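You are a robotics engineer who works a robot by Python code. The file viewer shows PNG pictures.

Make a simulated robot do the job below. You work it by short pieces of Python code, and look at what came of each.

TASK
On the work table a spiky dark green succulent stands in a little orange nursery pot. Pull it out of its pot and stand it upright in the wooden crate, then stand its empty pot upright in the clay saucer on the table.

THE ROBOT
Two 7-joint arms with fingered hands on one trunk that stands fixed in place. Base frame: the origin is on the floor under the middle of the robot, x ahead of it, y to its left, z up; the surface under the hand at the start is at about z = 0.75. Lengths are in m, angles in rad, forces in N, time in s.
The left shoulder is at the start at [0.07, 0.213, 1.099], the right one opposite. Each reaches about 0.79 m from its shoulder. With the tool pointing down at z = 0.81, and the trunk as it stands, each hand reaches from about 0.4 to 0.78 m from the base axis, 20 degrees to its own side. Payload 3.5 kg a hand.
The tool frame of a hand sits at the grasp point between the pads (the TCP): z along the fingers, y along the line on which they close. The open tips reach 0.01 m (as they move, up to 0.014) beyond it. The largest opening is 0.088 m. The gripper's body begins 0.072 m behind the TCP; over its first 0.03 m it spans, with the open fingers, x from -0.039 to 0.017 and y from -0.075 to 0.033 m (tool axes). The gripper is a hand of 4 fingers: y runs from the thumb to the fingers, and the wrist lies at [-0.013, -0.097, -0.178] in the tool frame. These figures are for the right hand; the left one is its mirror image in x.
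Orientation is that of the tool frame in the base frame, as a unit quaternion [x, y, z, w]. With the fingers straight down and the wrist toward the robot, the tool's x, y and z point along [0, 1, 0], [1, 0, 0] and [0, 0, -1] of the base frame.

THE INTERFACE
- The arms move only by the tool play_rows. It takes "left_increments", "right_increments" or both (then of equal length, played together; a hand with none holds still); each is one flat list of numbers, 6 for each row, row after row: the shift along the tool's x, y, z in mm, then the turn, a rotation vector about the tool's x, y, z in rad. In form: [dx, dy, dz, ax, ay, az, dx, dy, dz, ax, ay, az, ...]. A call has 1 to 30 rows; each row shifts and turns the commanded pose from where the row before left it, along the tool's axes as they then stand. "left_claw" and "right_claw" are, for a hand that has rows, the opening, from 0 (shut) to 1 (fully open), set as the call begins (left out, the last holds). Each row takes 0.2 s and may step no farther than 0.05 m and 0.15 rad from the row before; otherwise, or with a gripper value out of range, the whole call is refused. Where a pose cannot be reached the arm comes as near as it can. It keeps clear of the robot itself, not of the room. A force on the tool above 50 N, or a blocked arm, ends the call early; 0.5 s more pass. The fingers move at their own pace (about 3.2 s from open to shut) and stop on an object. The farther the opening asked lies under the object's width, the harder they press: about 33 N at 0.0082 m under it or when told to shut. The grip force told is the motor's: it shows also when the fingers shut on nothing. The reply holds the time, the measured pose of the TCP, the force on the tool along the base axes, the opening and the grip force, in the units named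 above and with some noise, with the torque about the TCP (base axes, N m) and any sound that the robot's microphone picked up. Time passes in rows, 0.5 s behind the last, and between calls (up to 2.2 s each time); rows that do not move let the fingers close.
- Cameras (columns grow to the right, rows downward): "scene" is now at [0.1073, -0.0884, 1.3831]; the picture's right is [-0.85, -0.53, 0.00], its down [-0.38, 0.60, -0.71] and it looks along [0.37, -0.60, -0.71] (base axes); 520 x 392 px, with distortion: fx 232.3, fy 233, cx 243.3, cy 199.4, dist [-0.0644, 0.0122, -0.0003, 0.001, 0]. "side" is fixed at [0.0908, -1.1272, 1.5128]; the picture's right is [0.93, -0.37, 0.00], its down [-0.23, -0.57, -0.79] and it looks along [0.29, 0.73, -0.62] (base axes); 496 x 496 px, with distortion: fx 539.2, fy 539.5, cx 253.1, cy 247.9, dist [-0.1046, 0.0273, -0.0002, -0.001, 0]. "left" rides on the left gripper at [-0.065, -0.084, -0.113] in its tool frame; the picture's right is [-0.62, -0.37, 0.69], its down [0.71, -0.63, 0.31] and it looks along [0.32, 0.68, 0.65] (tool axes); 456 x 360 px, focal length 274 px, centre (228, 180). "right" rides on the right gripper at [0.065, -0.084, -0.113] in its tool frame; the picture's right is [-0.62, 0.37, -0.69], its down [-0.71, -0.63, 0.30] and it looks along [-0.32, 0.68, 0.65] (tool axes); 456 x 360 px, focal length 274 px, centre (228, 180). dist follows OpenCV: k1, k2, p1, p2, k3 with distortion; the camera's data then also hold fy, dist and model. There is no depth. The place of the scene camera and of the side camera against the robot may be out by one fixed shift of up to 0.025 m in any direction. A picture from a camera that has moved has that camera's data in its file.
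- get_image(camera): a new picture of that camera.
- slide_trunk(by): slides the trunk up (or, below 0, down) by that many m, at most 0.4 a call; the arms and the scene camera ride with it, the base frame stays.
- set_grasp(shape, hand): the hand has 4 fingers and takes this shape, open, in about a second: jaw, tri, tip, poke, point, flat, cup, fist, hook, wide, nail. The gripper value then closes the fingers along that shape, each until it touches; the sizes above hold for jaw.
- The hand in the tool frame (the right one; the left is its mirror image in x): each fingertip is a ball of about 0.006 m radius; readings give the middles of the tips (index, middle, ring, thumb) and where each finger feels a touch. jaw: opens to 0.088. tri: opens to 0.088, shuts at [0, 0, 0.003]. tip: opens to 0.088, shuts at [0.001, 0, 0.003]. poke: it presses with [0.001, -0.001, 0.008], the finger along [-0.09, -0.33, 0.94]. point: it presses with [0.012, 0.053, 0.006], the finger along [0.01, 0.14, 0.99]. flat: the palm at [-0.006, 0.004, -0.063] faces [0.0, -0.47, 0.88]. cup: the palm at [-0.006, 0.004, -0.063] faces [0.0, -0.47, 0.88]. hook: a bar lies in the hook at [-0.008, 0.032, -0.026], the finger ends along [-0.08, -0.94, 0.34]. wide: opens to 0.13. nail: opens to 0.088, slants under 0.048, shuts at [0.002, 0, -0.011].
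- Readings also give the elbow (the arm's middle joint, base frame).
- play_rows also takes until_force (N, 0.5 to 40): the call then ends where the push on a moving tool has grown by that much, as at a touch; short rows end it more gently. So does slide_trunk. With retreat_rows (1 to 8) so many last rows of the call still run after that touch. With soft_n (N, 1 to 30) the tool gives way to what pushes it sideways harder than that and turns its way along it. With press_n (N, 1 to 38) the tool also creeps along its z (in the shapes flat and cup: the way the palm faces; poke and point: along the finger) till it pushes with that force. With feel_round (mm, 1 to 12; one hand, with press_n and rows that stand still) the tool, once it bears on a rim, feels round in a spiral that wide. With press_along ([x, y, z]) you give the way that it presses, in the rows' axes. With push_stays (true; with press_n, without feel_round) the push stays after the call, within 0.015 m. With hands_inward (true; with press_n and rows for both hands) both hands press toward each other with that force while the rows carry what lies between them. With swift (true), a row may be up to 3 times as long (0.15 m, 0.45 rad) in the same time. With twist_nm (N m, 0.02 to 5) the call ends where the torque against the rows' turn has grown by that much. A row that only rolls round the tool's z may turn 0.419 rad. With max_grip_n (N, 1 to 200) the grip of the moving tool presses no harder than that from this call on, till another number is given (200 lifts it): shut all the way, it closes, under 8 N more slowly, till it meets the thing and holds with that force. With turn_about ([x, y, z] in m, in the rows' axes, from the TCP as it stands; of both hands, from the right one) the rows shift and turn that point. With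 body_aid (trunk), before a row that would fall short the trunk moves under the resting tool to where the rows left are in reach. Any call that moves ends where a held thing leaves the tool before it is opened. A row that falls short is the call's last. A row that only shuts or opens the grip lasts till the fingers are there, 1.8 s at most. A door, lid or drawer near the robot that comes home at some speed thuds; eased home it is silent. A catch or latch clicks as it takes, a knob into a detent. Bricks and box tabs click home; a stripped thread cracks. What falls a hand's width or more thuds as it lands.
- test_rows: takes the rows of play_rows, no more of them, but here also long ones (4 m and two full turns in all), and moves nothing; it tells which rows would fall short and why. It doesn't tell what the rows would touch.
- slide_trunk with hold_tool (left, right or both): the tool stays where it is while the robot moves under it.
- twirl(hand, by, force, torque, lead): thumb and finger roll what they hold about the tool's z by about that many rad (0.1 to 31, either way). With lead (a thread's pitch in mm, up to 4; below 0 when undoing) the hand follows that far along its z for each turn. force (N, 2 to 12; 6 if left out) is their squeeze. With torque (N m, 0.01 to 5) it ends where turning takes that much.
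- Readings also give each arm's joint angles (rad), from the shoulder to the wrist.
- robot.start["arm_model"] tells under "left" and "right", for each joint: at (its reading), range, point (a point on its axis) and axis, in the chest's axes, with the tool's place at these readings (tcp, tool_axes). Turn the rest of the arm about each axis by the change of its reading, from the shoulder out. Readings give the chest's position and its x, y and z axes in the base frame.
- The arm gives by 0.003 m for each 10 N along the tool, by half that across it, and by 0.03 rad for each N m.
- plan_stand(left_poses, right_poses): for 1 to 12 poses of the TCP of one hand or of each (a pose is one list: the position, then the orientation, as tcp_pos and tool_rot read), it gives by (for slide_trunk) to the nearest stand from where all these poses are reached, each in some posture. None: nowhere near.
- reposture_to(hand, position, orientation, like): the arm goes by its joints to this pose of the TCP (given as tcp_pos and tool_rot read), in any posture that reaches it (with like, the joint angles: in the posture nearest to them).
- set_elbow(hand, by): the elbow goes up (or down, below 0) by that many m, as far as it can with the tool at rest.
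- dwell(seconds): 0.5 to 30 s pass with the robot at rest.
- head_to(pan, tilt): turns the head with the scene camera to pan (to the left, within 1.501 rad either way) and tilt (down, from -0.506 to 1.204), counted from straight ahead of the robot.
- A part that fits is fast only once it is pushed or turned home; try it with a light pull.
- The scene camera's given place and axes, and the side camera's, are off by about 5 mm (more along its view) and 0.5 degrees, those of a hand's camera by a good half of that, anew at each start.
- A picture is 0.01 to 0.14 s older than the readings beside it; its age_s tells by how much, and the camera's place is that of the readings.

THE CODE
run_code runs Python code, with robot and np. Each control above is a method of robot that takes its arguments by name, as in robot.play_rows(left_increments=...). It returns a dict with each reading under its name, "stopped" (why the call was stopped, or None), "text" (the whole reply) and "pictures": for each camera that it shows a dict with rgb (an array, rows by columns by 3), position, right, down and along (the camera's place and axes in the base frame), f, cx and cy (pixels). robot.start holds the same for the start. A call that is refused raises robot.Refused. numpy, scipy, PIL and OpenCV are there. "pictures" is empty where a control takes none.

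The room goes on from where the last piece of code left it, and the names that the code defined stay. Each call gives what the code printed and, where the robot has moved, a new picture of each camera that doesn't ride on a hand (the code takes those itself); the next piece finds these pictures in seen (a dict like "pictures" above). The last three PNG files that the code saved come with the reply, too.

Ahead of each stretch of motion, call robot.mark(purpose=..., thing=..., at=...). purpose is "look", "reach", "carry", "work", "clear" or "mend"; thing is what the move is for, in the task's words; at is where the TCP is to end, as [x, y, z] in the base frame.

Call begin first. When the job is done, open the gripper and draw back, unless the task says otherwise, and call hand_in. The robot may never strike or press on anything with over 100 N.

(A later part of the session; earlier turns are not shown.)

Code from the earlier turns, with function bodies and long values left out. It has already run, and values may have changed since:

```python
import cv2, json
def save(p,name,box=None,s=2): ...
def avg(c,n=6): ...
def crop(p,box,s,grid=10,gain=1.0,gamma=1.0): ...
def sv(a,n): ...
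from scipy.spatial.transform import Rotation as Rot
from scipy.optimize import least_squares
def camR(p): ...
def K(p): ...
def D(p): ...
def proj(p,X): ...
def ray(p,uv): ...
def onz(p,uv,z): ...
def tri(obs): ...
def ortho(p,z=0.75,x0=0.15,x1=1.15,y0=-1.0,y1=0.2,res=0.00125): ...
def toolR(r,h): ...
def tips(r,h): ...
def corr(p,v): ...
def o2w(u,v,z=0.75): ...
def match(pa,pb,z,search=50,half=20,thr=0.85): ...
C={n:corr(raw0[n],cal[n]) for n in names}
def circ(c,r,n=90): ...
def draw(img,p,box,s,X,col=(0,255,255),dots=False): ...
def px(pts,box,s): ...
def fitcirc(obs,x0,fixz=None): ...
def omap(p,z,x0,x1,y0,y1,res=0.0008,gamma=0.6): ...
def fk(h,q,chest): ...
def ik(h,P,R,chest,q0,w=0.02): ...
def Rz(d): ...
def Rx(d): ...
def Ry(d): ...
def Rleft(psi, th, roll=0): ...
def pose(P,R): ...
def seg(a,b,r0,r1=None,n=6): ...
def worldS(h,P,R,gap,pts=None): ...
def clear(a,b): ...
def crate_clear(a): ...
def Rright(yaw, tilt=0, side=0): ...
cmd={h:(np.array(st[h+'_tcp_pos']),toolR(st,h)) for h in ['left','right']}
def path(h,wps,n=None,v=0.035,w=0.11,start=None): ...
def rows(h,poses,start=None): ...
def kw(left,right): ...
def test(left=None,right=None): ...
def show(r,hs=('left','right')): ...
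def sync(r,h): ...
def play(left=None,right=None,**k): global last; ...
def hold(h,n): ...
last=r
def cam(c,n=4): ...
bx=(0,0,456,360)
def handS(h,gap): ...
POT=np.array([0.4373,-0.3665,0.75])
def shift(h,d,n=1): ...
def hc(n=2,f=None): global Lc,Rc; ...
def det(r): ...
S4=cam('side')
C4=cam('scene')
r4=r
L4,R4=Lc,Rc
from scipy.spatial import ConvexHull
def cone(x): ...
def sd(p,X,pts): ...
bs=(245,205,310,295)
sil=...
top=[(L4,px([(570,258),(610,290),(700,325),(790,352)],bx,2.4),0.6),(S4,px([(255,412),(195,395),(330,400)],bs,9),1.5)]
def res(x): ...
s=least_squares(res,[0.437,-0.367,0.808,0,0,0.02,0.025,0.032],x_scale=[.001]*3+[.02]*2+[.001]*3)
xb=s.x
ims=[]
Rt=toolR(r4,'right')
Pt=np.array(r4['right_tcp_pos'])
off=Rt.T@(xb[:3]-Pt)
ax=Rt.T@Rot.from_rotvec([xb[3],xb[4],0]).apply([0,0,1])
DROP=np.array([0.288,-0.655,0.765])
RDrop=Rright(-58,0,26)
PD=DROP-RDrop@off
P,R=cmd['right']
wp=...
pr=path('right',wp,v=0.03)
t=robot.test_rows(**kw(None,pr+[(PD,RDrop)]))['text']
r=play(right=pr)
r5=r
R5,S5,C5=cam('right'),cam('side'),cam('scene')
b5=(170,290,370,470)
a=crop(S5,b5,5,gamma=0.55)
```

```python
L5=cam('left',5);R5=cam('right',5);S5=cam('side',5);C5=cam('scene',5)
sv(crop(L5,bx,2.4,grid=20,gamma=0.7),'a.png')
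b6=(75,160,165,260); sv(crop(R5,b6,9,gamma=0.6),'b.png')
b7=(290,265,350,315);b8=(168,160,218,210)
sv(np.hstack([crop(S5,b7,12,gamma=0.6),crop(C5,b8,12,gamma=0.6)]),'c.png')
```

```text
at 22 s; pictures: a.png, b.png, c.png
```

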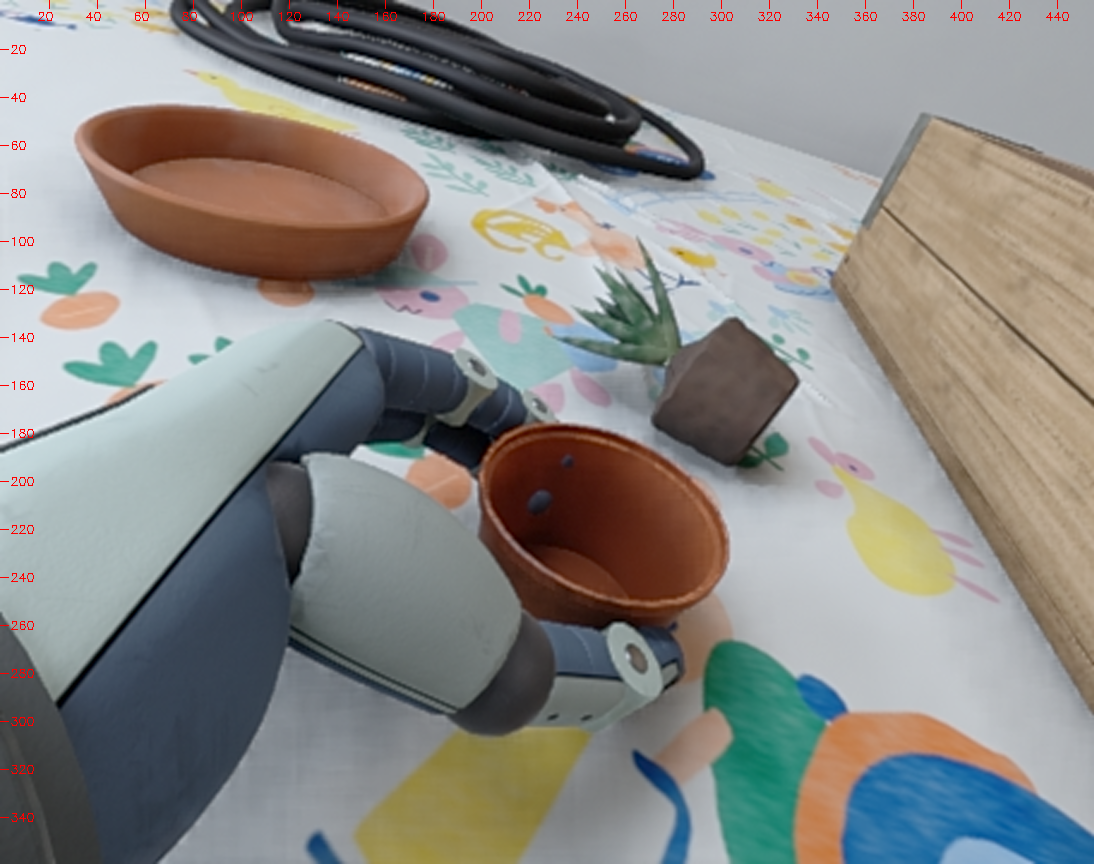

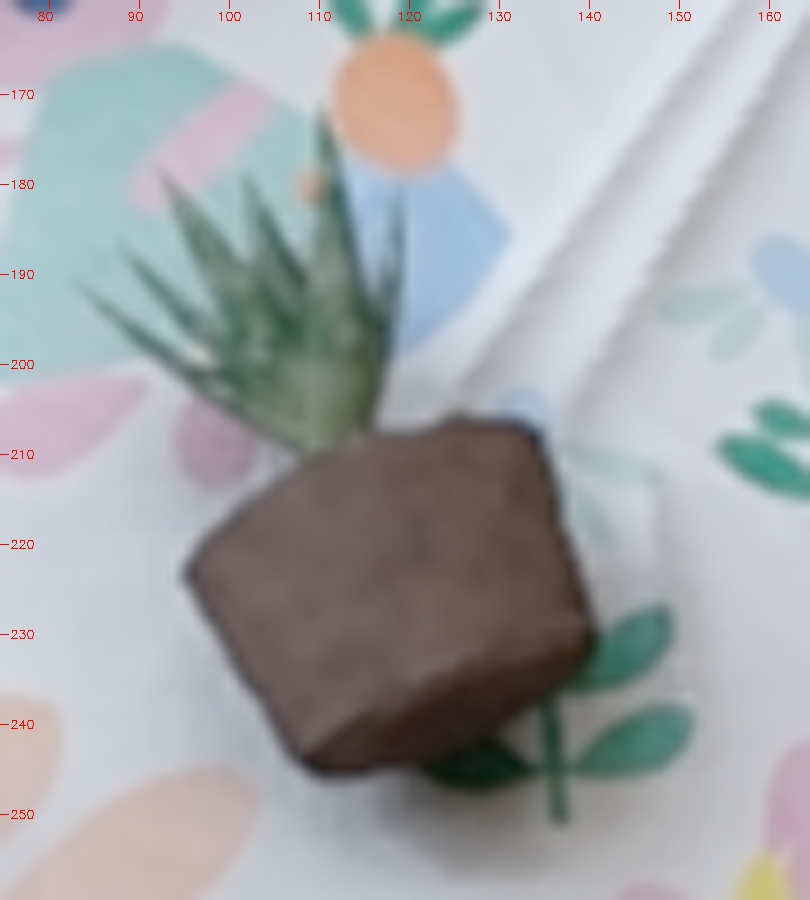

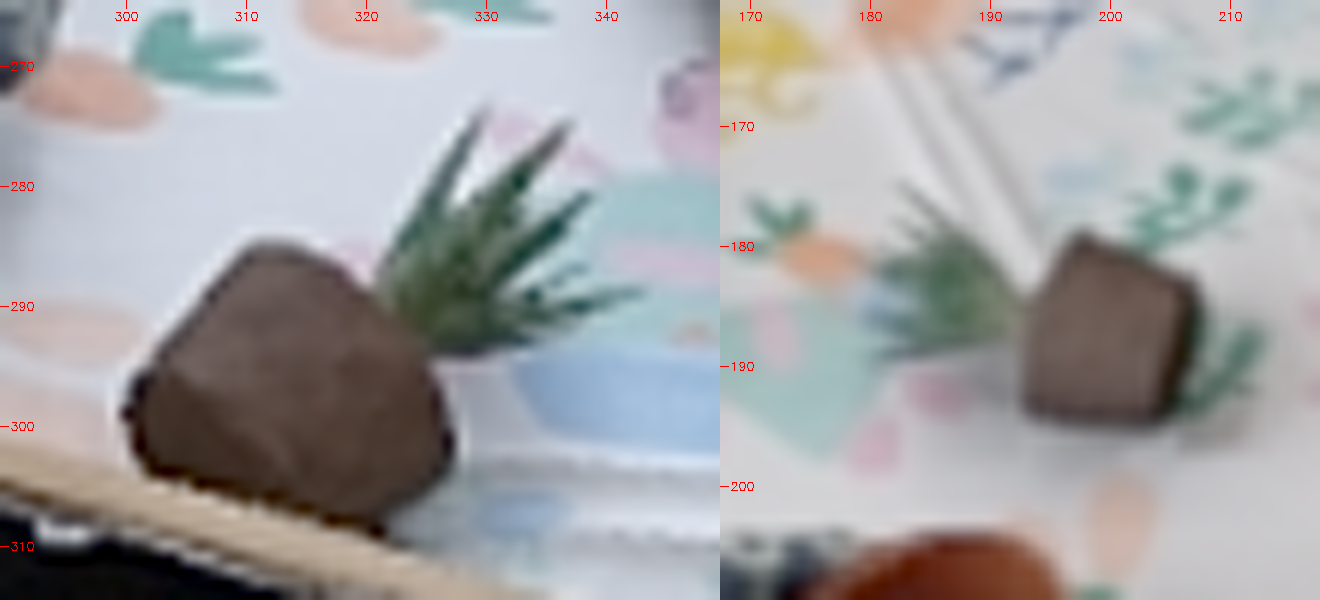

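```python
def cone2(x):
    R=Rz(x[3])@Ry(90-x[4])
    return circ([0,0,0],x[5])@R.T+x[:3], circ([0,0,x[7]],x[6])@R.T+x[:3], R[:,2]
sil=[(R5,px([(183,572),(240,670),(295,762),(330,778),(420,765),(545,705),(598,645),(570,540),(540,428),(460,413),(250,500)],b6,9),1),
 (L5,px([(652,420),(690,443),(732,465),(768,425),(799,381),(770,348),(736,317),(700,340),(662,385)],bx,2.4),1),
 (S5,px([(255,240),(195,305),(135,375),(122,415),(145,468),(415,505),(455,445),(435,375),(330,262)],b7,12),2),
 (C5,px([(360,230),(425,255),(480,290),(470,380),(445,425),(375,425),(302,415),(305,320)],b8,12),1.5)]
def res(x):
    b,t,_=cone2(x); return np.concatenate([sd(p,np.vstack([b,t]),l)*w for p,l,w in sil])
s=least_squares(res,[0.47,-0.48,0.77,20,8,0.02,0.025,0.032],x_scale=[.001]*3+[1]*2+[.001]*3); xl=s.x; print(xl,s.fun.round(1))
b,t,AX=cone2(xl); print(b[:,2].min(),t[:,2].min(),AX)
stem=tri([(R5,px([(338,445)],b6,9)[0]),(L5,px([(672,352)],bx,2.4)[0]),(S5,px([(402,322)],b7,12)[0]),(C5,px([(305,315)],b8,12)[0])]); print(stem,(stem[0]-xl[:3])/np.linalg.norm(stem[0]-xl[:3]))
ims=[]
for p,bb,sc in [(L5,(220,90,340,210),5),(R5,(60,150,180,270),5),(S5,(290,260,350,320),10)]:
    a=crop(p,bb,sc,gamma=0.6,grid=0)
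    for c in (b,t,[xl[:3],xl[:3]+AX*0.09],(circ([0,0,0.083],0.027)@(Rz(xl[3])@Ry(90-xl[4])).T+xl[:3])): draw(a,p,bb,sc,c)
    ims.append(a)
sv(np.hstack(ims),'a.png')
ch=np.array(r5['chest position'])
bb=(20,10,320,290);a=crop(S5,bb,3.5,gamma=0.6,grid=0)
A,nm=worldS('right',*cmd['right'],0.0,fk('right',r5['right_joint angles'],ch)[2])
for s_ in A:
    uv=(proj(S5,s_[:3])[0]-bb[:2]+.5)*3.5; cv2.circle(a,(int(uv[0]),int(uv[1])),int(s_[3]/np.linalg.norm(s_[:3]-S5['position'])*539*3.5),(0,255,255),1)
sv(a,'b.png')
```

```text
[ 0.4567 -0.4748  0.7697 17.3596  8.6085  0.0184  0.0249  0.033 ] [ 0.3  0.5  0.6 -0.8 -0.4 -0.9  1.  -0.3 -0.8  0.4 -1.  -0.8  0.4  1.3  1.8  0.3  0.7 -1.  -0.6  0.3  0.4  0.4  0.1 -0.8 -1.7  0.4  0.5  0.9 -0.3 -0.8 -0.4
 -1.1 -0.8 -0.7  0.2  0.4  0.6]
0.751482591483474 0.7500359204709561 [0.9437 0.295  0.1497]
(array([ 0.4968, -0.4613,  0.7764]), [array([ 1. , -0.7]), array([-1.5, -0.4]), array([-1.5,  0.8]), array([-0.4, -0.5])]) [0.9363 0.3146 0.1559]
at 22 s; pictures: a.png, b.png
```

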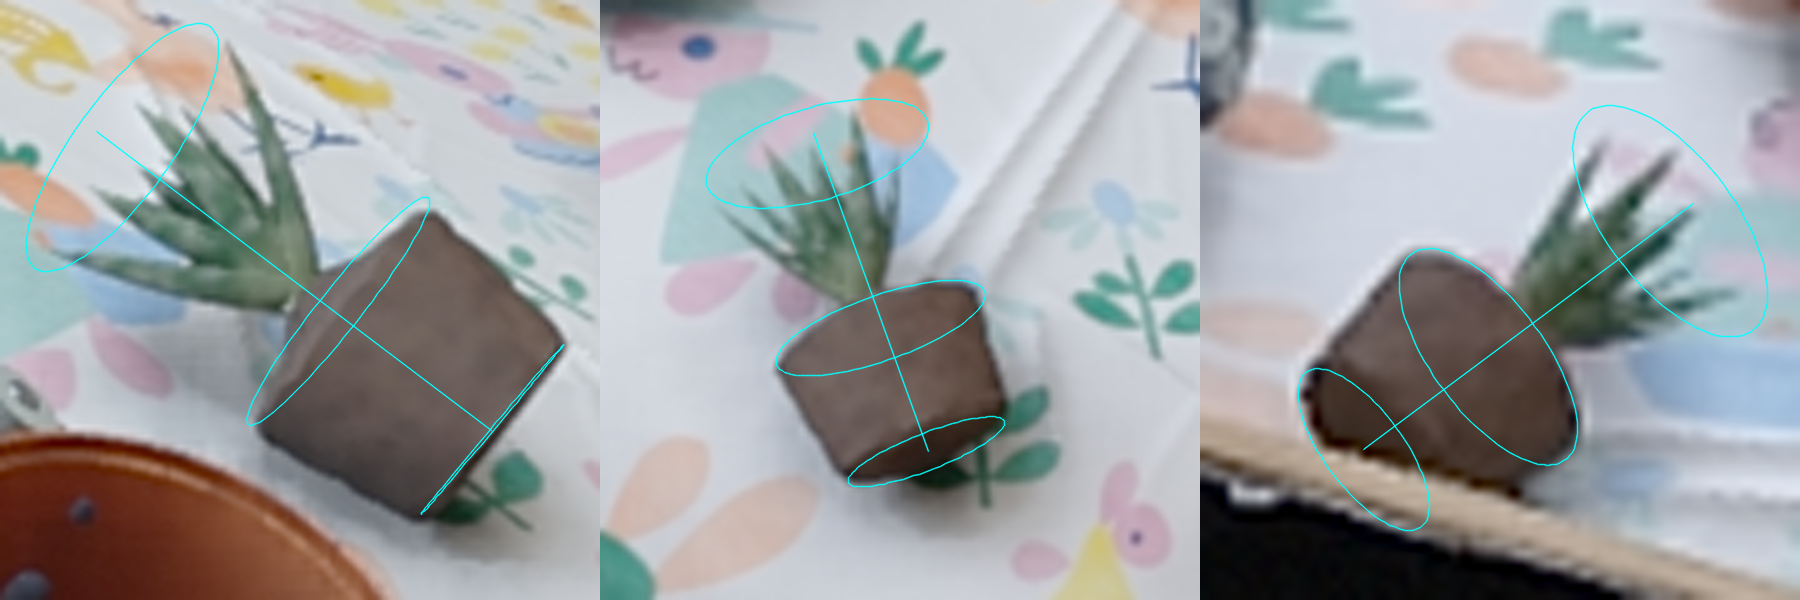

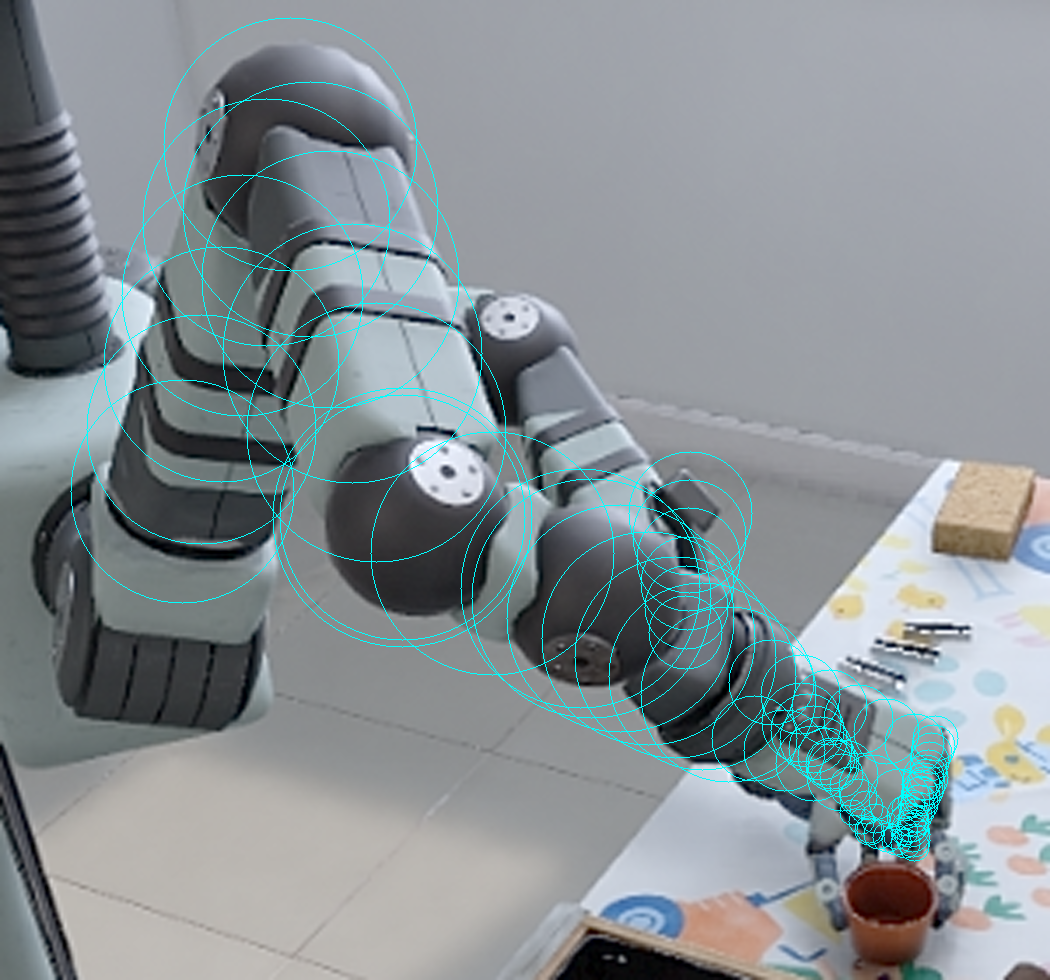

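```python
_handS=handS
def handS(h,gap):
    A,nm=_handS(h,gap); A=A.copy()
    for i,n in enumerate(nm):
        if n=='wrist': A[i,3]-=0.008
        if n=='cam': A[i,3]*=0.85
    return A,nm
def worldS(h,P,R,gap,pts=None):
    A,nm=handS(h,gap); A=A.copy(); A[:,:3]=A[:,:3]@R.T+P
    if pts is not None:
        e=np.vstack([seg(pts[5],pts[4],0.039,0.039,3),seg(pts[4],pts[3],0.045,0.055),seg(pts[3],pts[2],0.055,0.055)]); A=np.vstack([A,e]); nm=nm+['arm']*len(e)
    return A,nm
def m2w(u,v):
    X=np.array([0.75-v*0.0008,-0.25-u*0.0008,0.765]); return onz(C['side'],proj(C['side'],X)[0],0.773)
def poly(pts,r): 
    pts=[m2w(*p) for p in pts]; return np.vstack([seg(a,b,r,n=8) for a,b in zip(pts[:-1],pts[1:])])
H=np.vstack([poly([(545,740),(520,690),(470,640),(415,595),(388,545),(385,490),(405,440),(445,408),(490,403),(530,422),(560,470),(580,540),(600,600),(640,642)],0.009),
 poly([(275,645),(320,695),(360,760),(410,810),(460,830)],0.009),poly([(650,315),(632,360),(645,410),(690,485),(725,545)],0.009)])
HOSE=(H,['hose']*len(H))
def plantS(B,Rp):
    Ls=[]
    for a in np.arange(0,360,20):
        d=np.array([np.cos(np.radians(a)),np.sin(np.radians(a)),0]); Ls.append(seg(d*0.004+[0,0,0.04],d*0.027+[0,0,0.08],0.004,0.001,8));Ls.append(seg([0,0,0.04],d*0.015+[0,0,0.087],0.004,0.001,8))
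    A=np.vstack(Ls);A[:,:3]=A[:,:3]@Rp.T+B; return A,['leaf']*len(A)
HG=0.019
CB=xl[:3]+AX*HG; print(CB)
yawP=17.8-90
q0=np.array(r5['right_joint angles'])
potS=(np.c_[circ(POT+[0,0,0.036],0.026,24),np.full(24,0.003)],['pot']*24); sauS=(np.c_[circ([0.672,-0.375,0.775],0.066,48),np.full(48,0.004)],['sau']*48)
for sf in [40,45,50,55]:
    Rp=Rright(yawP,0,sf-81);Pp=CB-Rp[:,2]*0.001
    q,e,_=ik('right',Pp,Rp,ch,q0); W=worldS('right',Pp,Rp,0.07,fk('right',q,ch)[2])
    print(sf,round(e,4),q.round(2),*clear(worldS('right',Pp,Rp,0.042),plantS(xl[:3],Rz(xl[3])@Ry(90-xl[4]))),*clear(W,potS),*clear(W,sauS),*crate_clear(W),*clear(W,worldS('left',*cmd['left'],0.07)))
    for D_ in [(0.30,-0.65),(0.315,-0.632)]:
      for yaw in [-50,-65,-80,-95]:
        Rd=Rright(yaw,0,sf);Pd=np.array([*D_,0.763+HG])
        q,e,_=ik('right',Pd,Rd,ch,q0); W=worldS('right',Pd,Rd,0.062,fk('right',q,ch)[2])
        print('     ',D_,yaw,round(e,4),q.round(2),*crate_clear(W),*clear(W,HOSE))
```

```text
[ 0.4746 -0.4692  0.7725]
40 0.0 [ 1.75 -0.3  -1.2   1.3  -0.5  -0.92  1.1 ] 0.0061 index leaf 0.0336 thumb pot 0.0323 cam sau 0.0802 middle 0.0321 thumb index
      (0.3, -0.65) -50 0.0 [ 2.82  0.99 -1.49  1.46 -1.13 -0.12  0.12] 0.0358 wrist 0.01 thumb hose
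      (0.3, -0.65) -65 0.0 [ 2.75  0.86 -1.46  1.71 -1.01  0.13  0.2 ] 0.0422 wrist 0.0108 middle hose
      (0.3, -0.65) -80 0.0 [ 2.66  0.73 -1.38  1.9  -0.86  0.37  0.39] 0.0285 wrist 0.0139 middle hose
      (0.3, -0.65) -95 0.0 [ 2.53  0.58 -1.26  2.04 -0.61  0.55  0.76] 0.0236 wrist 0.0195 middle hose
      (0.315, -0.632) -50 0.0 [ 2.77  0.94 -1.43  1.55 -1.12 -0.07  0.1 ] 0.0503 arm 0.0079 thumb hose
      (0.315, -0.632) -65 0.0 [ 2.7   0.81 -1.4   1.79 -1.    0.18  0.2 ] 0.0405 wrist 0.0075 thumb hose
      (0.315, -0.632) -80 0.0 [ 2.61  0.68 -1.33  1.97 -0.84  0.42  0.42] 0.027 wrist 0.0097 thumb hose
      (0.315, -0.632) -95 0.0 [ 2.48  0.51 -1.21  2.09 -0.58  0.59  0.83] 0.0221 wrist 0.0131 thumb hose
45 0.0 [ 1.79 -0.32 -1.18  1.37 -0.5  -0.83  1.11] 0.0108 index leaf 0.0334 thumb pot 0.0435 cam sau 0.0799 middle 0.0326 thumb index
      (0.3, -0.65) -50 0.0 [ 2.89  1.06 -1.52  1.4  -1.18 -0.15  0.16] 0.0206 wrist 0.01 thumb hose
      (0.3, -0.65) -65 0.0 [ 2.81  0.92 -1.49  1.68 -1.07  0.12  0.2 ] 0.0297 arm 0.0103 middle hose
      (0.3, -0.65) -80 0.0 [ 2.73  0.8  -1.41  1.89 -0.92  0.38  0.35] 0.0167 wrist 0.0135 middle hose
      (0.3, -0.65) -95 0.0 [ 2.6   0.66 -1.28  2.04 -0.67  0.61  0.68] 0.0098 wrist 0.0172 ring hose
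      (0.315, -0.632) -50 0.0 [ 2.83  1.01 -1.45  1.5  -1.16 -0.1   0.13] 0.0351 arm 0.0079 thumb hose
      (0.315, -0.632) -65 0.0 [ 2.77  0.88 -1.43  1.76 -1.05  0.17  0.19] 0.03 arm 0.0076 thumb hose
      (0.315, -0.632) -80 0.0 [ 2.68  0.75 -1.35  1.96 -0.91  0.44  0.36] 0.015 wrist 0.0097 thumb hose
      (0.315, -0.632) -95 0.0 [ 2.55  0.59 -1.22  2.09 -0.64  0.65  0.74] 0.0083 wrist 0.0126 thumb hose
50 0.0 [ 1.83 -0.33 -1.17  1.44 -0.49 -0.74  1.13] 0.0151 index leaf 0.0333 thumb pot 0.0551 cam sau 0.0797 middle 0.0332 thumb index
      (0.3, -0.65) -50 0.0 [ 2.95  1.13 -1.55  1.33 -1.24 -0.17  0.22] 0.0035 arm 0.0101 thumb hose
      (0.3, -0.65) -65 0.0 [ 2.87  0.99 -1.52  1.64 -1.12  0.11  0.21] 0.016 arm 0.0099 middle hose
      (0.3, -0.65) -80 0.0 [ 2.79  0.87 -1.45  1.87 -0.99  0.39  0.31] 0.0055 wrist 0.0131 middle hose
      (0.3, -0.65) -95 0.0 [ 2.68  0.74 -1.31  2.04 -0.75  0.66  0.58] -0.0036 wrist 0.0135 ring hose
      (0.315, -0.632) -50 0.0 [ 2.89  1.07 -1.48  1.45 -1.21 -0.12  0.17] 0.0147 arm 0.008 thumb hose
      (0.315, -0.632) -65 0.0 [ 2.83  0.94 -1.46  1.73 -1.1   0.16  0.18] 0.016 arm 0.0076 thumb hose
      (0.315, -0.632) -80 0.0 [ 2.74  0.83 -1.38  1.94 -0.97  0.45  0.3 ] 0.0037 wrist 0.0098 thumb hose
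      (0.315, -0.632) -95 0.0 [ 2.62  0.68 -1.24  2.1  -0.72  0.71  0.63] -0.0053 wrist 0.012 thumb hose
55 0.0 [ 1.87 -0.34 -1.15  1.51 -0.49 -0.64  1.14] 0.0174 thumb leaf 0.0332 thumb pot 0.0666 cam sau 0.0795 middle 0.0338 thumb index
      (0.3, -0.65) -50 0.0 [ 2.95  1.2  -1.58  1.25 -1.33 -0.15  0.3 ] -0.0144 arm 0.0094 middle hose
      (0.3, -0.65) -65 0.0 [ 2.93  1.05 -1.56  1.6  -1.18  0.11  0.22] 0.0002 arm 0.0095 middle hose
      (0.3, -0.65) -80 0.0 [ 2.85  0.94 -1.48  1.85 -1.06  0.4   0.27] -0.0059 arm 0.0128 middle hose
      (0.3, -0.65) -95 0.0 [ 2.75  0.82 -1.34  2.03 -0.85  0.69  0.48] -0.0155 wrist 0.0098 ring hose
      (0.315, -0.632) -50 0.0 [ 2.95  1.14 -1.51  1.39 -1.26 -0.14  0.21] -0.0059 arm 0.008 thumb hose
      (0.315, -0.632) -65 0.0 [ 2.88  1.01 -1.49  1.69 -1.16  0.15  0.19] 0.0014 arm 0.0077 thumb hose
      (0.315, -0.632) -80 0.0 [ 2.81  0.9  -1.42  1.92 -1.05  0.45  0.25] -0.0057 arm 0.0095 thumb hose
      (0.315, -0.632) -95 0.0 [ 2.69  0.78 -1.27  2.09 -0.82  0.75  0.51] -0.0174 wrist 0.0099 ring hose
at 22 s; pictures: none, as the robot has not moved
```

```python
sync(last,'left')
P,R=cmd['left']
PARK=np.array([0.55,0.03,0.92]);RPARK=Rleft(-70,35,0)
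pl=hold('left',4)+path('left',[(P-R[:,2]*0.06+[0,0,0.004],R),(PARK,RPARK)],v=0.036)
t=robot.test_rows(**kw(pl,None))['text'];print(len(pl),t); assert t.startswith('every row')
print(np.array([p for p,_ in pl[:10]]))
robot.mark(purpose='clear',thing='orange nursery pot',at=[float(a) for a in PARK])
r=play(left=pl,left_claw=0.9)
SF=42
RP=Rright(yawP,0,SF-81);PP=CB-RP[:,2]*0.001
PPa=PP-RP[:,2]*0.03+[0,0,0.03]
pr=path('right',[(PPa+[-0.015,0,0.07],Rright(yawP+5,0,SF-70)),(PPa,RP)])
test(right=pr+path('right',[(PP,RP)],start=pr[-1],n=4))
for p,rr in pr: print(p,*crate_clear(worldS('right',p,rr,0.07)))
```

```text
21 every row is in reach
left fingertips at the last pose, as now bent (base frame): [[0.581, 0.032, 0.923], [0.576, 0.04, 0.912], [0.528, 0.081, 0.934], [0.524, 0.017, 0.918]]
[[ 0.4361 -0.365   0.774 ]
 [ 0.4361 -0.365   0.774 ]
 [ 0.4361 -0.365   0.774 ]
 [ 0.4361 -0.365   0.774 ]
 [ 0.4373 -0.3606  0.7766]
 [ 0.4407 -0.3475  0.7845]
 [ 0.4467 -0.3254  0.797 ]
 [ 0.4541 -0.2982  0.8097]
 [ 0.4618 -0.2709  0.8219]
 [ 0.4695 -0.2433  0.8338]]
t 27.8 stopped None
left [0.5497 0.0304 0.92  ] err mm [-0.3  0.4  0. ] rot 0.002 F [-0.4, 1.0, 0.4] gap 0.0786 grip 0.0
right [ 0.37   -0.5061  0.9661] err mm [-0.2  0.4  0. ] rot 0.007 F [-0.2, -0.8, 1.2] gap 0.0 grip 2.7
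right hand would fall short: row 9 (row 9: the arm would meet the robot's body; short by 0.01 m and 0.087 rad; another posture of the arm reaches the last pose; with body_aid the robot looks for a place from which the rows are in reach)
right fingertips at the last pose, as now bent (base frame): [[0.48, -0.472, 0.767], [0.469, -0.472, 0.776], [0.488, -0.458, 0.827], [0.473, -0.465, 0.771]]
[ 0.3723 -0.5053  0.9661] 0.0899 middle
[ 0.3787 -0.5017  0.9658] 0.0903 middle
[ 0.3888 -0.496   0.9647] 0.0912 middle
[ 0.4006 -0.4897  0.9621] 0.0922 middle
[ 0.4117 -0.484   0.9584] 0.093 middle
[ 0.4224 -0.4789  0.9534] 0.0937 middle
[ 0.4325 -0.4745  0.9473] 0.0942 middle
[ 0.4421 -0.4707  0.9399] 0.0943 middle
[ 0.4513 -0.4677  0.9315] 0.0943 middle
[ 0.4601 -0.4654  0.9219] 0.0942 middle
[ 0.4684 -0.4639  0.9113] 0.0941 middle
[ 0.4763 -0.4633  0.8996] 0.0941 middle
[ 0.4837 -0.4632  0.88  ] 0.0932 middle
[ 0.4891 -0.4632  0.8513] 0.0947 middle
[ 0.4922 -0.4632  0.8326] 0.0964 middle
[ 0.4932 -0.4632  0.8266] 0.0969 middle
at 28 s; pictures: scene, side
```

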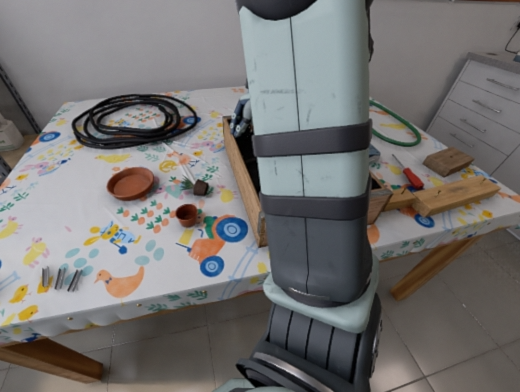

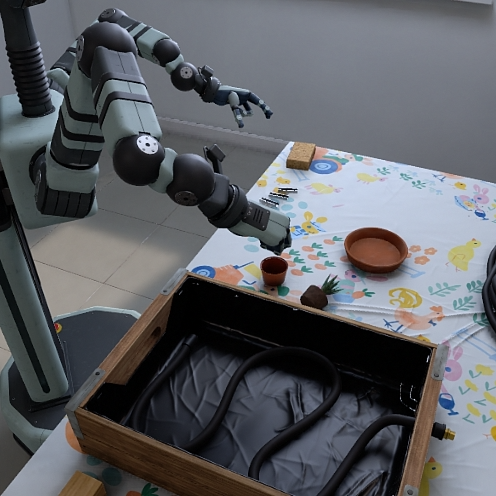

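```python
sync(last,'right')
RDrop=Rright(-65,0,SF); DROP=np.array([0.30,-0.65,0.763]); PD=DROP+[0,0,HG]
cands={
 'a':[(np.array([0.47,-0.47,0.885]),Rright(-60,0,-5)),(PPa,RP)],
 'b':[(np.array([0.48,-0.47,0.88]),Rright(-70,0,5)),(PPa,RP)],
 'c':[(np.array([0.48,-0.47,0.88]),Rright(-55,0,-15)),(PPa,RP)]}
for k,wp in cands.items():
    pr=path('right',wp); print(k,len(pr))
    test(right=pr+path('right',[(PP,RP)],start=pr[-1],n=4))
pr=path('right',cands['a'],n=8)
back=path('right',[(PP+[0,0,0.04],RP),(np.array([0.455,-0.48,0.90]),Rright(-70,0,-5)),(np.array([0.38,-0.55,0.945]),Rright(-67,0,30)),(PD+[0.005,0.01,0.11],RDrop),(PD,RDrop)],start=(PP,RP),n=20)
test(right=pr+[(PP,RP)]+back)
```

```text
a 16
every row is in reach
right fingertips at the last pose, as now bent (base frame): [[0.48, -0.472, 0.767], [0.469, -0.473, 0.776], [0.489, -0.459, 0.827], [0.474, -0.466, 0.771]]
b 18
every row is in reach
right fingertips at the last pose, as now bent (base frame): [[0.481, -0.472, 0.767], [0.469, -0.473, 0.776], [0.489, -0.459, 0.827], [0.474, -0.466, 0.771]]
c 16
every row is in reach
right fingertips at the last pose, as now bent (base frame): [[0.481, -0.472, 0.767], [0.47, -0.473, 0.776], [0.489, -0.459, 0.827], [0.474, -0.466, 0.771]]
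every row is in reach
right fingertips at the last pose, as now bent (base frame): [[0.309, -0.65, 0.785], [0.298, -0.652, 0.775], [0.253, -0.665, 0.806], [0.301, -0.645, 0.781]]
at 28 s; pictures: scene, side
```

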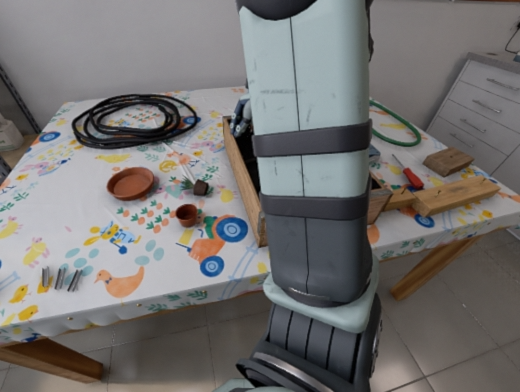

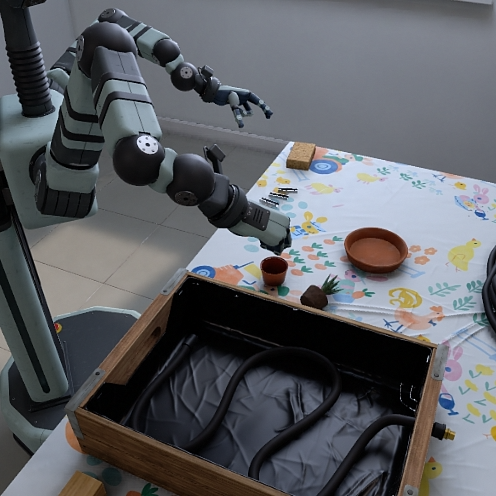

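```python
PPa=PP-RP[:,2]*0.02+[0,0,0.025]
pr=path('right',[(np.array([0.465,-0.47,0.88]),Rright(-60,0,-5)),(PPa,RP)])
print(min(crate_clear(worldS('right',p,rr,0.075))[0] for p,rr in pr))
t=robot.test_rows(**kw(None,pr))['text']; assert t.startswith('every row'),t
robot.mark(purpose='mend',thing='succulent',at=[float(a) for a in PP])
r=play(right=pr,right_claw=0.82); r6=r
R6,S6,C6=cam('right'),cam('side'),cam('scene')
b,t,AX=cone2(xl)
a=crop(R6,bx,2.4,grid=20,gamma=0.65)
for c in (b,t,[xl[:3],xl[:3]+AX*0.09]): draw(a,R6,bx,2.4,c)
sv(a,'a.png')
```

```text
0.0722
t 31.9 stopped None
left [0.55   0.0304 0.9198] err mm [ 0.   0.4 -0.2] rot 0.002 F [-0.3, 0.5, -0.3] gap 0.0786 grip 0.0
right [ 0.4895 -0.4654  0.8143] err mm [ 2.3 -0.2  0.4] rot 0.005 F [-0.1, -0.1, 0.2] gap 0.0721 grip 0.1
at 32 s; pictures: scene, side, a.png
```

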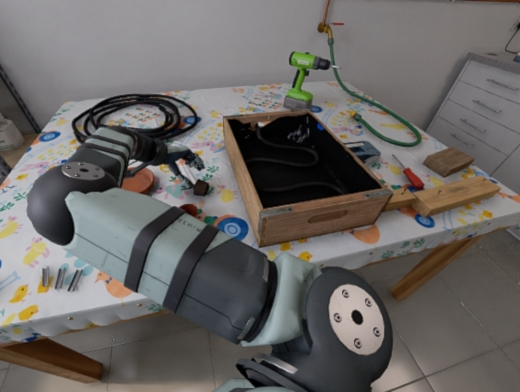

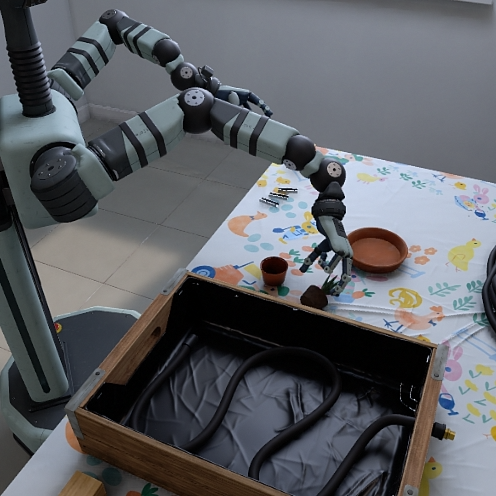

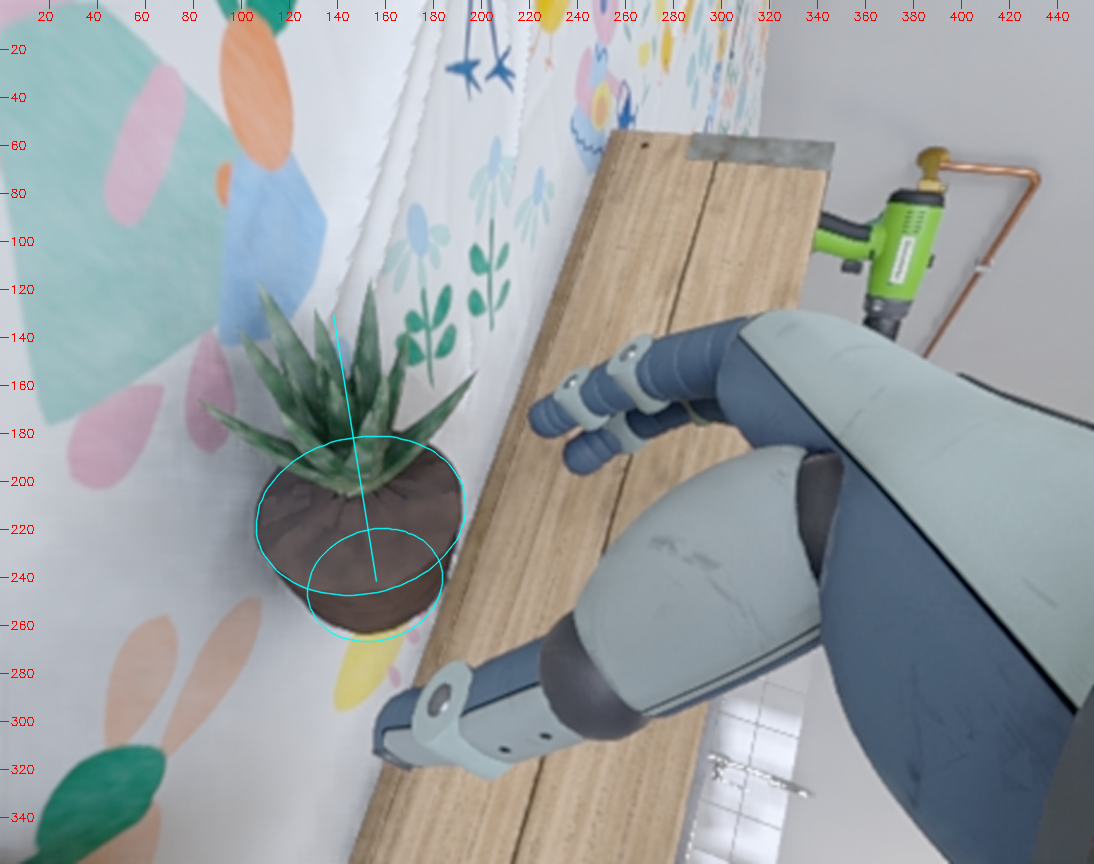

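```python
sync(last,'right')
PP=CB-RP[:,2]*0.0015
r=play(right=path('right',[(PP,RP)],n=6))
print(tips(r,'right'))
err=PP-np.array(r['right_tcp_pos'])
assert np.linalg.norm(err)<0.004 and not r['stopped']
r=play(right=shift('right',err*(np.linalg.norm(err)>0.0012))*7,right_claw=0,max_grip_n=8); det(r)
R7,S7=cam('right'),cam('side')
a=crop(R7,bx,2.4,grid=20,gamma=0.65)
for c in (b,t,[xl[:3],xl[:3]+AX*0.09]): draw(a,R7,bx,2.4,c)
sv(a,'a.png'); sv(crop(S7,(270,240,370,330),9,gamma=0.6),'b.png')
bb=(215,105,400,250); a=crop(C6,bb,6,gamma=0.4); draw(a,C6,bb,6,H[::3,:3],dots=True); draw(a,C6,bb,6,circ(DROP,0.02),(255,255,0)); sv(a,'c.png')
```

```text
t 34.0 stopped None
left [0.55   0.0304 0.9197] err mm [ 0.   0.4 -0.3] rot 0.002 F [0.0, -0.2, -0.3] gap 0.0786 grip 0.0
right [ 0.4739 -0.4677  0.7734] err mm [-1.6  1.2 -0.3] rot 0.008 F [0.5, 0.0, -0.6] gap 0.0721 grip 0.0
[[ 0.4901 -0.5069  0.7669]
 [ 0.4804 -0.5102  0.7749]
 [ 0.485  -0.4577  0.8229]
 [ 0.4577 -0.4276  0.7718]]
t 35.8 stopped None
left [0.55   0.0304 0.9197] err mm [ 0.   0.4 -0.3] rot 0.002 F [0.1, -0.2, 0.5] gap 0.0786 grip 0.1
right [ 0.4748 -0.4699  0.7733] err mm [-2.3  0.2 -0.7] rot 0.008 F [0.4, 0.5, 0.3] gap 0.0379 grip 8.3
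left tips [[-0.007, 0.0463, 0.0031], [0.0069, 0.0459, 0.0031], [0.0208, -0.006, -0.0469], [0.0006, -0.0455, 0.0021]] touch None mean [-0.26, -0.04, -0.35] T [-0.01, -0.01, 0.01]
right tips [[0.0087, 0.0235, 0.0021], [-0.007, 0.0222, 0.0025], [-0.0205, -0.0062, -0.0471], [0.0004, -0.0292, 0.0021]] touch [[0.007, 0.0197, 0.0012], [-0.0067, 0.0176, 0.0042], None, [-0.0002, -0.0245, 0.002]] mean [0.19, -0.43, -0.09] T [0.02, -0.04, -0.02]
['clock: 35.8', "right joints allow a turn about the tool's z of: [1.047, -2.094]"]
at 36 s; pictures: scene, side, a.png, b.png, c.png
```

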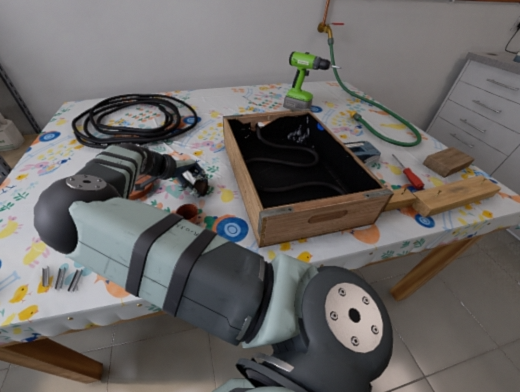

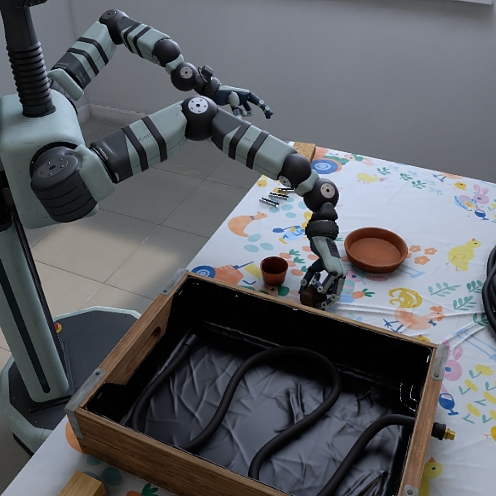

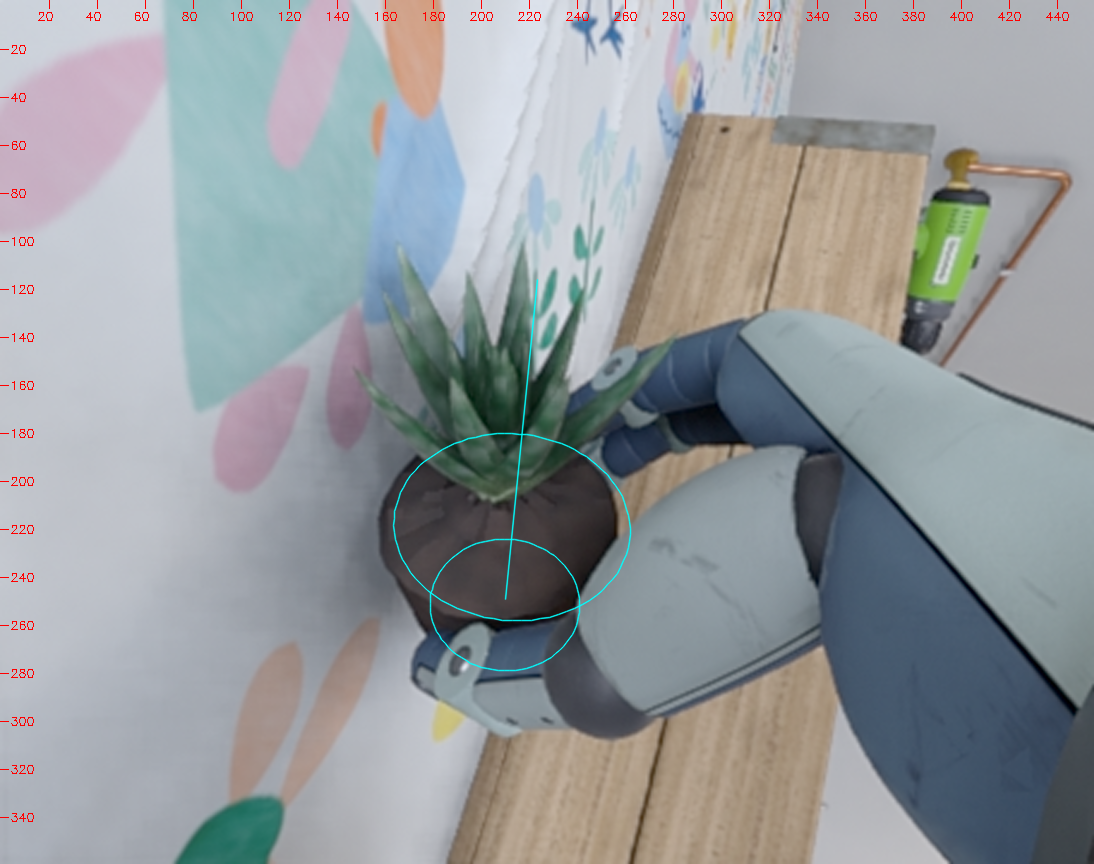

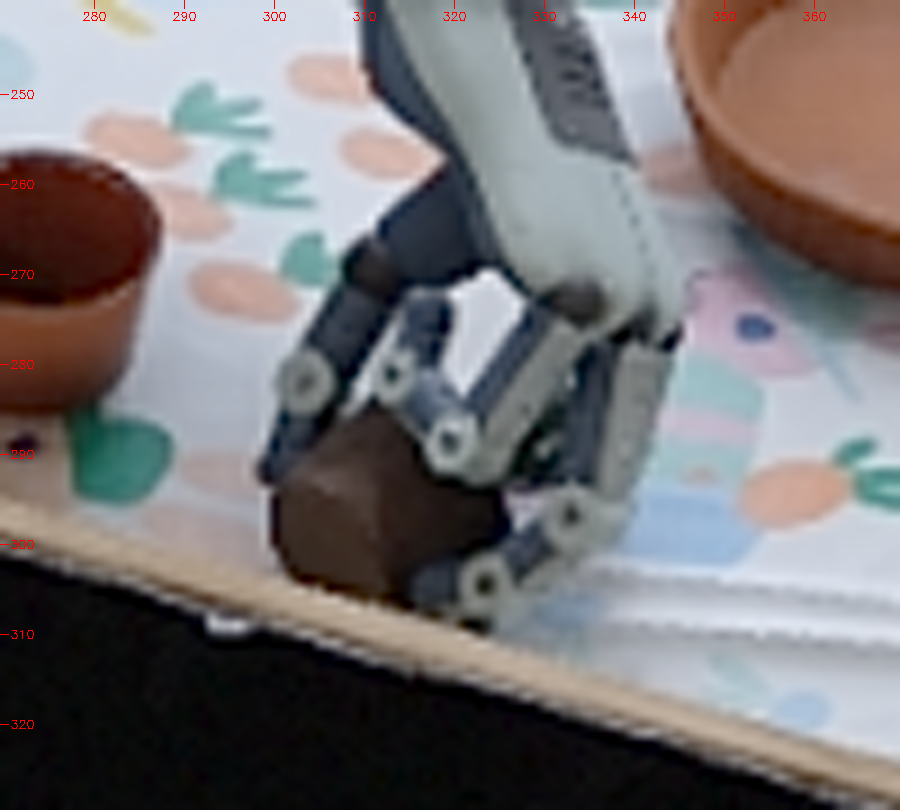

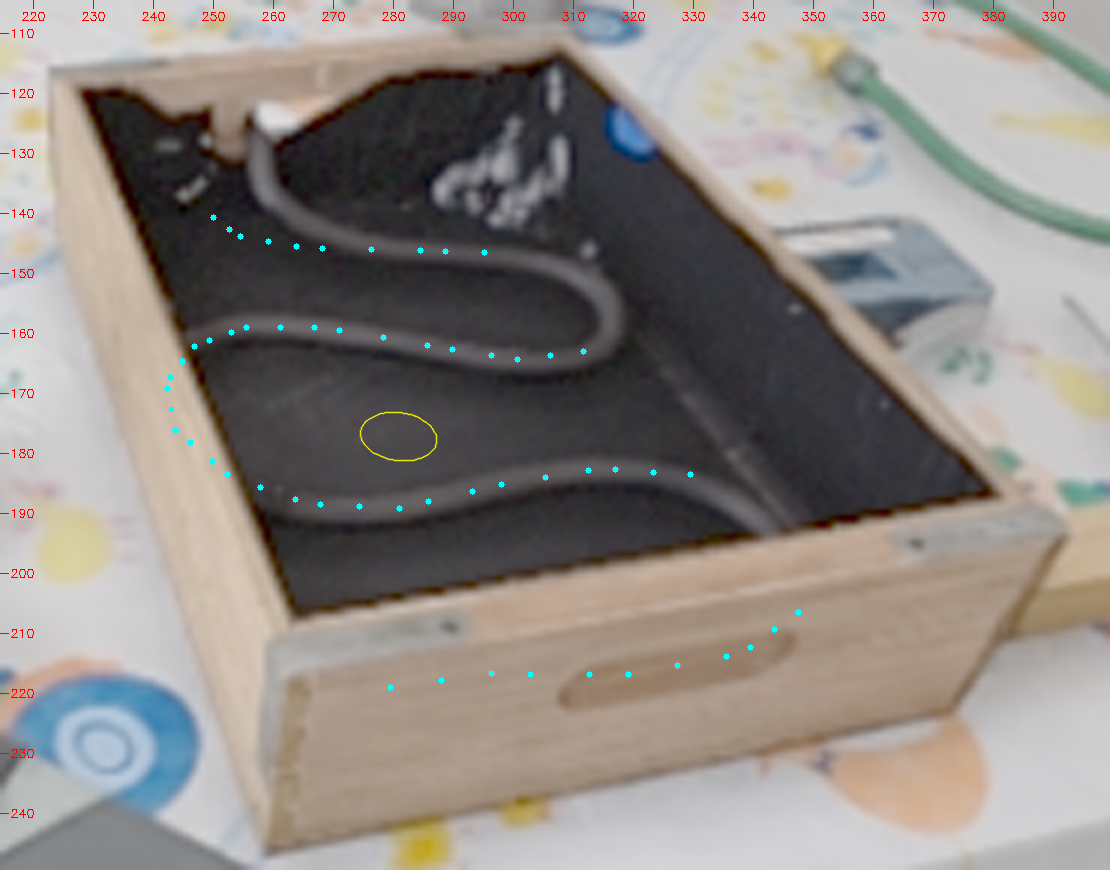

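```python
r7=last
sync(last,'right')
P,R=cmd['right']
robot.mark(purpose='carry',thing='succulent',at=[float(a) for a in PD])
r=play(right=path('right',[(P+[0,0,0.03],R)],n=5)); det(r); r8=r
R8,S8,C8=cam('right'),cam('side'),cam('scene'); L8=cam('left')
bb=(135,90,300,310)
sv(np.hstack([crop(R7,bb,4,gamma=0.6,grid=20),crop(R8,bb,4,gamma=0.6,grid=20)]),'a.png')
b9=(285,255,345,315);b10=(170,145,230,205)
sv(np.hstack([crop(S8,b9,12,gamma=0.6),crop(C8,b10,12,gamma=0.6)]),'b.png')
```

```text
t 37.1 stopped None
left [0.5501 0.0304 0.9197] err mm [ 0.1  0.4 -0.3] rot 0.002 F [0.8, 0.8, 0.1] gap 0.0786 grip 0.1
right [ 0.4756 -0.469   0.8041] err mm [0.8 0.9 0.8] rot 0.0 F [1.1, 0.0, -0.3] gap 0.0358 grip 7.9
left tips [[-0.007, 0.0463, 0.0031], [0.0069, 0.0459, 0.0031], [0.0208, -0.006, -0.0469], [0.0006, -0.0455, 0.0021]] touch None mean None T [-0.03, -0.02, -0.01]
right tips [[0.0075, 0.0234, 0.0029], [-0.007, 0.0222, 0.0025], [-0.0207, -0.005, -0.0543], [-0.0013, -0.0282, 0.0024]] touch [[0.0073, 0.0188, 0.0023], [-0.0062, 0.0181, 0.0045], None, [-0.0003, -0.0243, 0.002]] mean None T [0.01, 0.0, -0.01]
['clock: 37.1', "right joints allow a turn about the tool's z of: [1.047, -2.094]"]
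at 37 s; pictures: scene, side, a.png, b.png
```

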